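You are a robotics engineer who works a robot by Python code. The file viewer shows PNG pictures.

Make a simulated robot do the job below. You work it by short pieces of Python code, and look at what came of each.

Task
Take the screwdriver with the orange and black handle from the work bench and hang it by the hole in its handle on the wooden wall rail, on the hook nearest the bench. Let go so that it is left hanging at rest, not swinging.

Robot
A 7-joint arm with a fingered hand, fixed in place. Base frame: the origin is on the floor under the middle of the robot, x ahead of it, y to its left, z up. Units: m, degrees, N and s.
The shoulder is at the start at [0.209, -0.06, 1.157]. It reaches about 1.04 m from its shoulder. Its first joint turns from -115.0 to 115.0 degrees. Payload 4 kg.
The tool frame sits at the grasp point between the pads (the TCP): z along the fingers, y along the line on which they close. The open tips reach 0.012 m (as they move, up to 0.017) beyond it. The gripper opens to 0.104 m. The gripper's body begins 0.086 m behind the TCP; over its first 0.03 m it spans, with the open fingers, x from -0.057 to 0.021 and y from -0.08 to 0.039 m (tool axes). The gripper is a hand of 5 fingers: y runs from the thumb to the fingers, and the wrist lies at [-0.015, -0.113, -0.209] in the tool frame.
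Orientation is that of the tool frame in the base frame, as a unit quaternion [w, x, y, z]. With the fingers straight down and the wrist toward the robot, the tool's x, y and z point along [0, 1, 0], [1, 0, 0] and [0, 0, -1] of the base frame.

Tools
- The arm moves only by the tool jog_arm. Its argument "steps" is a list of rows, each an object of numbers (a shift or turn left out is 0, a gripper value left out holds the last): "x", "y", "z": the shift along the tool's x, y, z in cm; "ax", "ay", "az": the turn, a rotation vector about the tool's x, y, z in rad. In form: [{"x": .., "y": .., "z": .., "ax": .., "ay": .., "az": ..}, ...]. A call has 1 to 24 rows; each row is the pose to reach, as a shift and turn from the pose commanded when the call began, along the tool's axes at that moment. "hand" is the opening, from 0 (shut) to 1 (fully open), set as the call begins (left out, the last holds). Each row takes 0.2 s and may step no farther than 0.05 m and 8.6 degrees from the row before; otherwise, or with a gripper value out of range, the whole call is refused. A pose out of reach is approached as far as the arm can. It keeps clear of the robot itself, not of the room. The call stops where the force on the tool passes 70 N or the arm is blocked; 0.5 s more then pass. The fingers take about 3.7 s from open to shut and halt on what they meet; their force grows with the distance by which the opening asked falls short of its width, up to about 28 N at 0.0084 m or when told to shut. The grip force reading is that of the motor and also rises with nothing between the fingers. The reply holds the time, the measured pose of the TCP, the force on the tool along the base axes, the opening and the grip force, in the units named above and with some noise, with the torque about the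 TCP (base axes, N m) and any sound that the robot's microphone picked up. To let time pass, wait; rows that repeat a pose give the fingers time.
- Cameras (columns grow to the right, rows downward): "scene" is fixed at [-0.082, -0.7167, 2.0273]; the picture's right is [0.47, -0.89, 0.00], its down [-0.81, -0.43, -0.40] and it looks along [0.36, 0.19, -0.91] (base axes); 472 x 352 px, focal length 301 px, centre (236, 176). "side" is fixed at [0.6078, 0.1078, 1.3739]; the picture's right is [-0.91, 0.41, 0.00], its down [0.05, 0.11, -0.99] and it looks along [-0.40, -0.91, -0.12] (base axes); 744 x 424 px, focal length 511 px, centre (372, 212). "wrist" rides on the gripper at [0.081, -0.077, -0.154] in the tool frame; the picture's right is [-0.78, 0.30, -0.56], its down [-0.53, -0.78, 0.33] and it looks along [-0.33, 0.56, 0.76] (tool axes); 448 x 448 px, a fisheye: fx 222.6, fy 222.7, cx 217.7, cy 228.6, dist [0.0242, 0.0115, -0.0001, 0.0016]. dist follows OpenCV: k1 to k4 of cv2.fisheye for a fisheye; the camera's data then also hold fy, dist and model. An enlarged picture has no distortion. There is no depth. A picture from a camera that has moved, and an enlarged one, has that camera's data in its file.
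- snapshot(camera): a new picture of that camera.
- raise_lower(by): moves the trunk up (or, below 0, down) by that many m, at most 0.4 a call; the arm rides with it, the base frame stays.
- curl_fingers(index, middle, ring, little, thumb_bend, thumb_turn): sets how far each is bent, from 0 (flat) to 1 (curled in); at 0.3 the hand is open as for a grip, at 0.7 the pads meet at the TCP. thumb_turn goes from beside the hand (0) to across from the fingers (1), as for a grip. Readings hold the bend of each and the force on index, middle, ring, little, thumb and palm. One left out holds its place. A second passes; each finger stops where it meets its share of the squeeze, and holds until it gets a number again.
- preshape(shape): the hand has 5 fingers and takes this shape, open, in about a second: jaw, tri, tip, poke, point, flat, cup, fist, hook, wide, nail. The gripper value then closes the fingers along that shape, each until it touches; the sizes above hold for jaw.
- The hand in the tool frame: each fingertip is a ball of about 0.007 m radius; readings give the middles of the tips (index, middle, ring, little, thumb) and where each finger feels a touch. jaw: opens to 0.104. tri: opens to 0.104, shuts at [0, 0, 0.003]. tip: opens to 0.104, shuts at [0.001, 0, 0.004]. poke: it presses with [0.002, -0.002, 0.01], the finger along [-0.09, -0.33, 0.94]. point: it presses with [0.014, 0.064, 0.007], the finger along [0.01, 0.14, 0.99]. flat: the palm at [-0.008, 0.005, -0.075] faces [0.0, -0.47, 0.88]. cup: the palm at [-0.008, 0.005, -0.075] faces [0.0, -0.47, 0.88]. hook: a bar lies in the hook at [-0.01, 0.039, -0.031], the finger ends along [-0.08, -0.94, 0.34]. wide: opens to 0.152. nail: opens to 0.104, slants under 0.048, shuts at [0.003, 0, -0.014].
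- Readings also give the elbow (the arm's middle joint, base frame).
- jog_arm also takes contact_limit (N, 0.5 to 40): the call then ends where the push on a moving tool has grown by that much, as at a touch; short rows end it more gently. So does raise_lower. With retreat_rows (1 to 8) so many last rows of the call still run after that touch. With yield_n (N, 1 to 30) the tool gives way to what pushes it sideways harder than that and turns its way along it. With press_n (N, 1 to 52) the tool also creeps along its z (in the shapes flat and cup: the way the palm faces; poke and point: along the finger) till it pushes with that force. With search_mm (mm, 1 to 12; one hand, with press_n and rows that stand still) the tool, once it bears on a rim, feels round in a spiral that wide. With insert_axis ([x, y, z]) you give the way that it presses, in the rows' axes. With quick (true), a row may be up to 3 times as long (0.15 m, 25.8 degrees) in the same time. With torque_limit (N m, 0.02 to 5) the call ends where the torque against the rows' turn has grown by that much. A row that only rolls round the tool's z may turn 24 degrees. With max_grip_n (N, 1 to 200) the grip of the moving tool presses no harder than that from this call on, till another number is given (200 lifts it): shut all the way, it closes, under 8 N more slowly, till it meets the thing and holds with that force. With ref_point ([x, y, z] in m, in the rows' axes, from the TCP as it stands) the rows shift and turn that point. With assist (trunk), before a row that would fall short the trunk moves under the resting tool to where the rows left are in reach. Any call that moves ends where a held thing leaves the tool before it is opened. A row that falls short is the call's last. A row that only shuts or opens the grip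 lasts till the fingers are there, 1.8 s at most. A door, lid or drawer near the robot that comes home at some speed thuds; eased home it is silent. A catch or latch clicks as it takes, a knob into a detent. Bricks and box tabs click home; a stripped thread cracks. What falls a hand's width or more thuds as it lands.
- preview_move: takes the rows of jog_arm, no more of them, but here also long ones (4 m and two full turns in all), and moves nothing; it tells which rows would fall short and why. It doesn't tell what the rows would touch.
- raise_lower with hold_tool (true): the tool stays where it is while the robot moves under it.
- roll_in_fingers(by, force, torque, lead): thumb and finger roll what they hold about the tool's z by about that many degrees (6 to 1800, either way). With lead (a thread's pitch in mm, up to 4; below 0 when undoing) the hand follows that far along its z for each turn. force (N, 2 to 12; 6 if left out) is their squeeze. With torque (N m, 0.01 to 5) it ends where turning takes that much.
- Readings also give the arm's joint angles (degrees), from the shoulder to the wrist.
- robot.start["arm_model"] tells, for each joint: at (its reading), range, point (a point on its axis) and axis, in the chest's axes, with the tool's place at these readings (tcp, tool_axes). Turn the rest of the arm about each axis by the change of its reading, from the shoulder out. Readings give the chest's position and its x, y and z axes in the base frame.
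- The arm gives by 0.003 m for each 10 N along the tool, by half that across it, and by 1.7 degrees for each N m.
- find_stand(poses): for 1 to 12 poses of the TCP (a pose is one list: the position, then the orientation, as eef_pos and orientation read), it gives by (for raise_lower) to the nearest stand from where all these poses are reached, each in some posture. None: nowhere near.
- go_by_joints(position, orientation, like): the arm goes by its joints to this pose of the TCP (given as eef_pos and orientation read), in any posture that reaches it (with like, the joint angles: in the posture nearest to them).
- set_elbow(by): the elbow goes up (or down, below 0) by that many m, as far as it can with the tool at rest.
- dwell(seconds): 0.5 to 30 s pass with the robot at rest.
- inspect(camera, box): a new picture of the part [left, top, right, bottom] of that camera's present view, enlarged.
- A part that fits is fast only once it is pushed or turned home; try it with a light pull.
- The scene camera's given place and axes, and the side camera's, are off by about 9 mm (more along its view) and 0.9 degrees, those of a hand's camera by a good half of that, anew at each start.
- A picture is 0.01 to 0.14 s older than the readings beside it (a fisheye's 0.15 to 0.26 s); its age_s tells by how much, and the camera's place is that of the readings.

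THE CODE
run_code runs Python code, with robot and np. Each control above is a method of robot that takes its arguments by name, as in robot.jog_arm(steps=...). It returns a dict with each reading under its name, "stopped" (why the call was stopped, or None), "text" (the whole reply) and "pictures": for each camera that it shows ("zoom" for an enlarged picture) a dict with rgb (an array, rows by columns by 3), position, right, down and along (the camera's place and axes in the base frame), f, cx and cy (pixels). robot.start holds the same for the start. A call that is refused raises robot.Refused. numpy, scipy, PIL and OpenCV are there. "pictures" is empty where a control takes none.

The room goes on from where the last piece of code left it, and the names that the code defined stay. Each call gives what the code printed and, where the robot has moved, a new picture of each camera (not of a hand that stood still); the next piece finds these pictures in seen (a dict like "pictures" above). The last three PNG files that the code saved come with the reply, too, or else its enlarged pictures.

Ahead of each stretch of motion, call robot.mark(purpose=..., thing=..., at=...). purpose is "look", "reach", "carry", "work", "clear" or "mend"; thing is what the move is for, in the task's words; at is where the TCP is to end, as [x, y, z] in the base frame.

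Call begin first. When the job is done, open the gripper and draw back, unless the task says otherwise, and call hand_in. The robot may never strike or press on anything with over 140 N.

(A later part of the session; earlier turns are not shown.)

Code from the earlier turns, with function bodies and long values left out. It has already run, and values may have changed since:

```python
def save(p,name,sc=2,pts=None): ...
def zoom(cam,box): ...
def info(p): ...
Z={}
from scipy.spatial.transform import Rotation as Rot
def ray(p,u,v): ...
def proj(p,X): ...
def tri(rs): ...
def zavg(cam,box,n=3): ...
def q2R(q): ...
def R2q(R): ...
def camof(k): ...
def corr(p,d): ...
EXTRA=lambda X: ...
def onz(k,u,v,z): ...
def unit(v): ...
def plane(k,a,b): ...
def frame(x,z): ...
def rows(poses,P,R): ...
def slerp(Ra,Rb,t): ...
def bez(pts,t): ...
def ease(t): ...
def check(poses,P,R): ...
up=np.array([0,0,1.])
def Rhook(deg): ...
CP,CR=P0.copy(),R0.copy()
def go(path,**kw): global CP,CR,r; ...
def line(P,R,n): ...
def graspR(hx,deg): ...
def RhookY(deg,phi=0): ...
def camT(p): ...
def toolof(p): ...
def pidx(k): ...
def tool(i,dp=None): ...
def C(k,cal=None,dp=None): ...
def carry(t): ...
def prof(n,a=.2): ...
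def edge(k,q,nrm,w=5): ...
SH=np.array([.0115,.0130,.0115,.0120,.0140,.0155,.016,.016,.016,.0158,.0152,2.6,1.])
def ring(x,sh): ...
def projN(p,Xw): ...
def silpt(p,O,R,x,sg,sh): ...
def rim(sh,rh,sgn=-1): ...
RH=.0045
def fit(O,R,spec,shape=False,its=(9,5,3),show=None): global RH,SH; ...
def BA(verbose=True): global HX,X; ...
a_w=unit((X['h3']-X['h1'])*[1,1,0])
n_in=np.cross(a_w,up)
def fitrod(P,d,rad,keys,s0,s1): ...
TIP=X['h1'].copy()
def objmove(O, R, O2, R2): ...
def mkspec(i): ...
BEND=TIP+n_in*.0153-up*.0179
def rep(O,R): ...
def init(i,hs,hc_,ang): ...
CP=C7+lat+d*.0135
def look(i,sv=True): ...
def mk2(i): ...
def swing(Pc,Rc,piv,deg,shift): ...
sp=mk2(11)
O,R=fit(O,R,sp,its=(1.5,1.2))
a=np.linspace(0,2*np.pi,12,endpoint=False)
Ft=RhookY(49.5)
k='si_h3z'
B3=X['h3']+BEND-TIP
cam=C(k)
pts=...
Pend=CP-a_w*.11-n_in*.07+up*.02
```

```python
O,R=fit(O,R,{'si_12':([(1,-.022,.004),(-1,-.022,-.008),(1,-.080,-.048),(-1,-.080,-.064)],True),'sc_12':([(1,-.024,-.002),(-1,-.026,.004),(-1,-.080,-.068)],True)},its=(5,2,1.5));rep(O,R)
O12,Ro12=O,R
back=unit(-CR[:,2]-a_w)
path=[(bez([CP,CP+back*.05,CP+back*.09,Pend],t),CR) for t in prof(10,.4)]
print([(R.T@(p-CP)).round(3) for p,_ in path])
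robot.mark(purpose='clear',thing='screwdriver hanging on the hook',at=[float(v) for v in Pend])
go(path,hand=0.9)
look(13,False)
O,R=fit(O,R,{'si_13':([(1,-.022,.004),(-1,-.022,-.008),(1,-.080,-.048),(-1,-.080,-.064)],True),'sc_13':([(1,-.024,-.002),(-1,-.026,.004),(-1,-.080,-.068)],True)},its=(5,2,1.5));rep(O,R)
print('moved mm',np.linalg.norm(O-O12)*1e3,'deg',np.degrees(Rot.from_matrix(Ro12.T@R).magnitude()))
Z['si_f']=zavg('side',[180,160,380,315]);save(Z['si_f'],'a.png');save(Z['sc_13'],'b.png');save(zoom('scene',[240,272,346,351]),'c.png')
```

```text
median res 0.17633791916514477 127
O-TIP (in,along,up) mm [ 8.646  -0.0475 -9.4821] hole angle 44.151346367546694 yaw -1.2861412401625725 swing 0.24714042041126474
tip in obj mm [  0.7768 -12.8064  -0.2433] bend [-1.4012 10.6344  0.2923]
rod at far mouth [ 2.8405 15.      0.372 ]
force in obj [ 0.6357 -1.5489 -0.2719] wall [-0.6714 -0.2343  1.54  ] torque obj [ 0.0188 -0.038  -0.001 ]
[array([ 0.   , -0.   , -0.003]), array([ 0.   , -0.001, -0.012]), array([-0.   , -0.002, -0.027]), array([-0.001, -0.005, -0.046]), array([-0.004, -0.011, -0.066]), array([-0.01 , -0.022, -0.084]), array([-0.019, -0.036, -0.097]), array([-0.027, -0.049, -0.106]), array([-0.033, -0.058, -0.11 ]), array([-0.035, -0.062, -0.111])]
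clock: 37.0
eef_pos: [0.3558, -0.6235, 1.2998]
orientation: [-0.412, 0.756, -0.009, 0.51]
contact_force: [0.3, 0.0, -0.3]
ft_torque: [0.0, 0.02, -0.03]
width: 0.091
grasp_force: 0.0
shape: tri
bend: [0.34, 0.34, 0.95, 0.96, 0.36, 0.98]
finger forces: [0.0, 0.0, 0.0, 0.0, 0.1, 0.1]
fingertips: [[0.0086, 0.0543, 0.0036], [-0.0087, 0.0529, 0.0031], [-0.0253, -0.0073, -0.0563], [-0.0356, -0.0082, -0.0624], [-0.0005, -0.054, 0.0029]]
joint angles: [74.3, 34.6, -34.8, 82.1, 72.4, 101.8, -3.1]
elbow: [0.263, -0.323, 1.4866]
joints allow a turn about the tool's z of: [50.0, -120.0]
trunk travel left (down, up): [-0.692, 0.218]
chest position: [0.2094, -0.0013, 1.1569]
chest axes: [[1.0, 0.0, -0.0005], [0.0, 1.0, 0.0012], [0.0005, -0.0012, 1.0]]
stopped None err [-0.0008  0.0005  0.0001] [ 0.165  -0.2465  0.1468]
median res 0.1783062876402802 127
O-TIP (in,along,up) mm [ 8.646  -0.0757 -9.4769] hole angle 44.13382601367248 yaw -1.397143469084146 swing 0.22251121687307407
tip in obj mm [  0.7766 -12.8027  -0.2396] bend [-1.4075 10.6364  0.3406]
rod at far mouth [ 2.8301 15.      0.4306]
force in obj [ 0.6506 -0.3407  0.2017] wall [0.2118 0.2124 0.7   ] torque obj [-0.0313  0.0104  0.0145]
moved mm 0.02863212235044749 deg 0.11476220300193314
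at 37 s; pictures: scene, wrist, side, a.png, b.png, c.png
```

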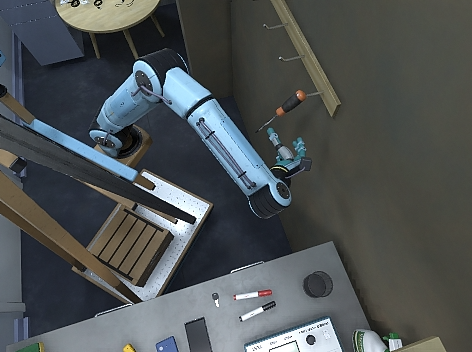

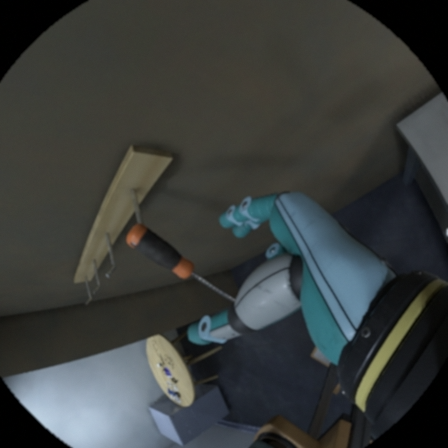

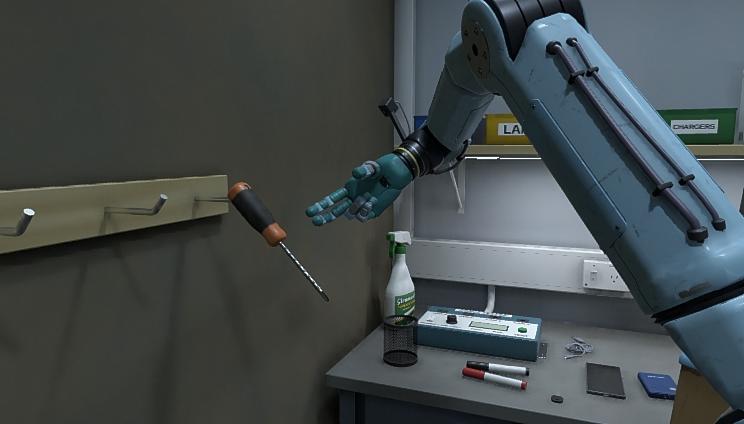

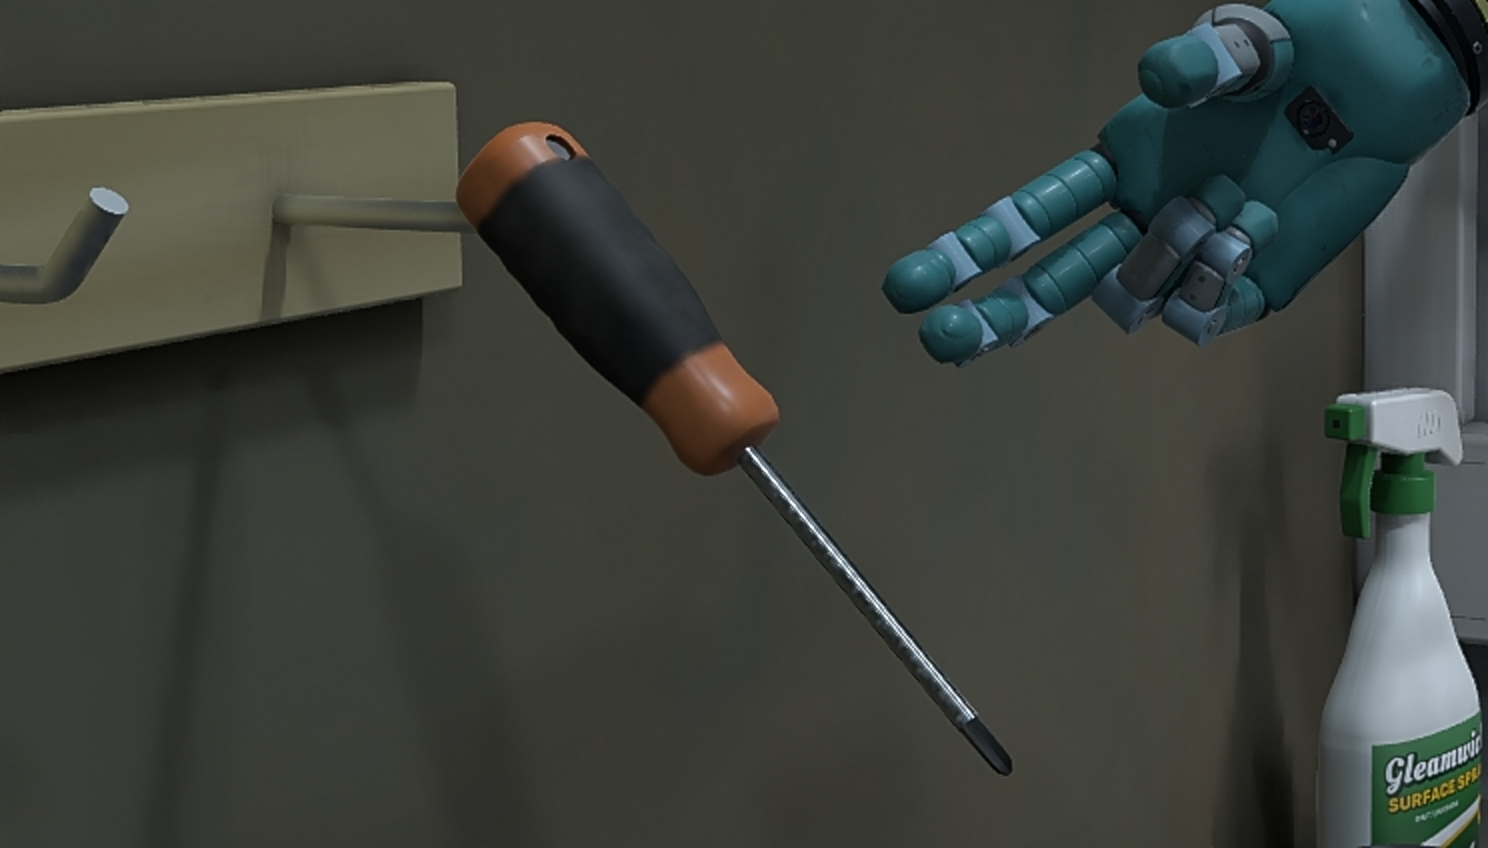

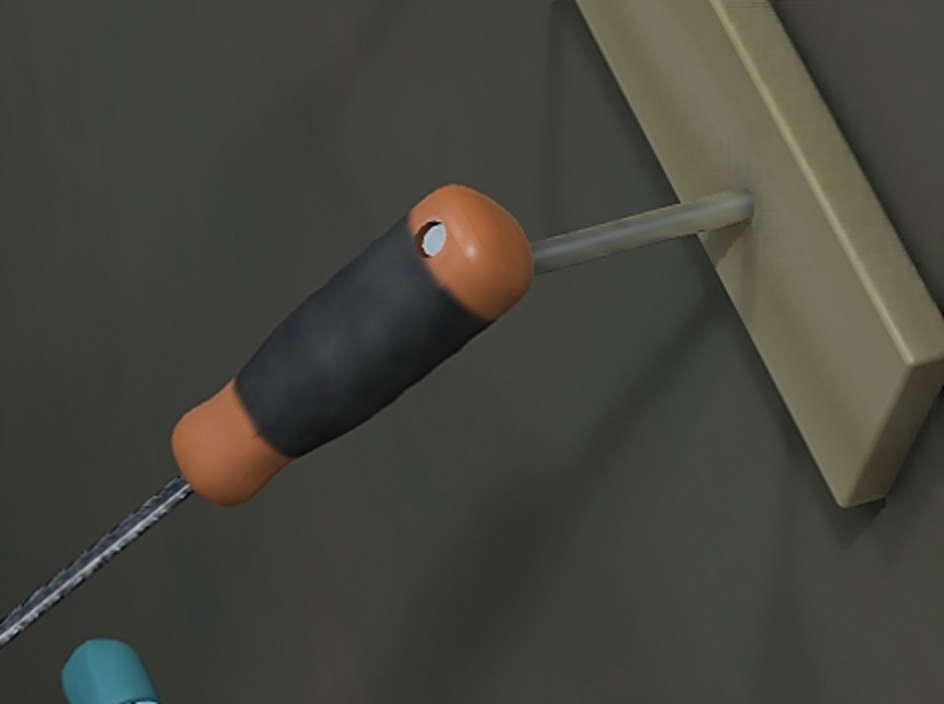

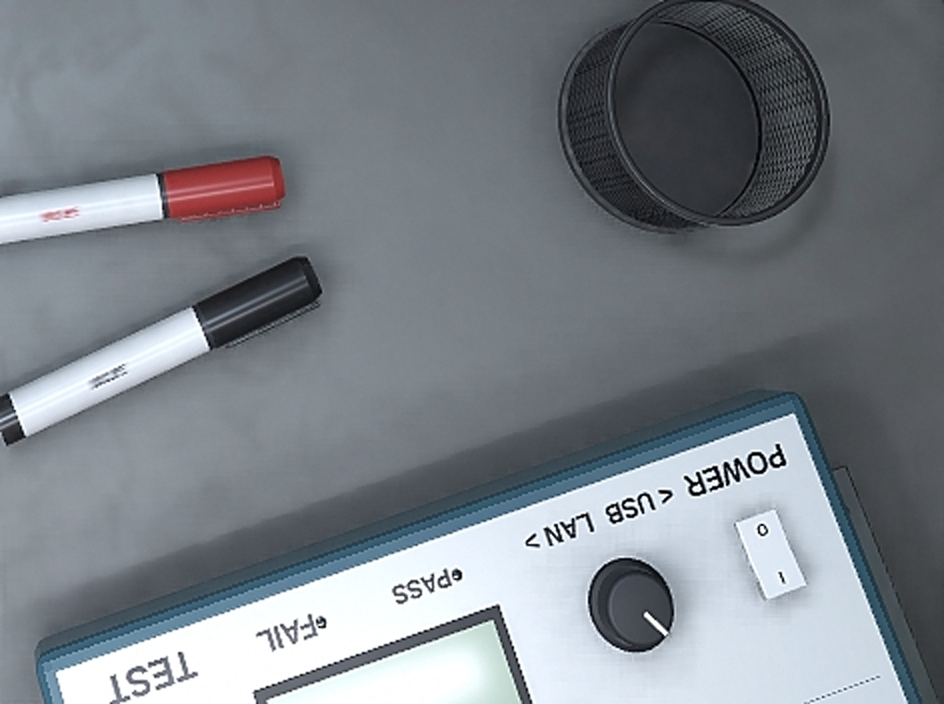

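Request:
hand_in()

```text
Handed in.
```

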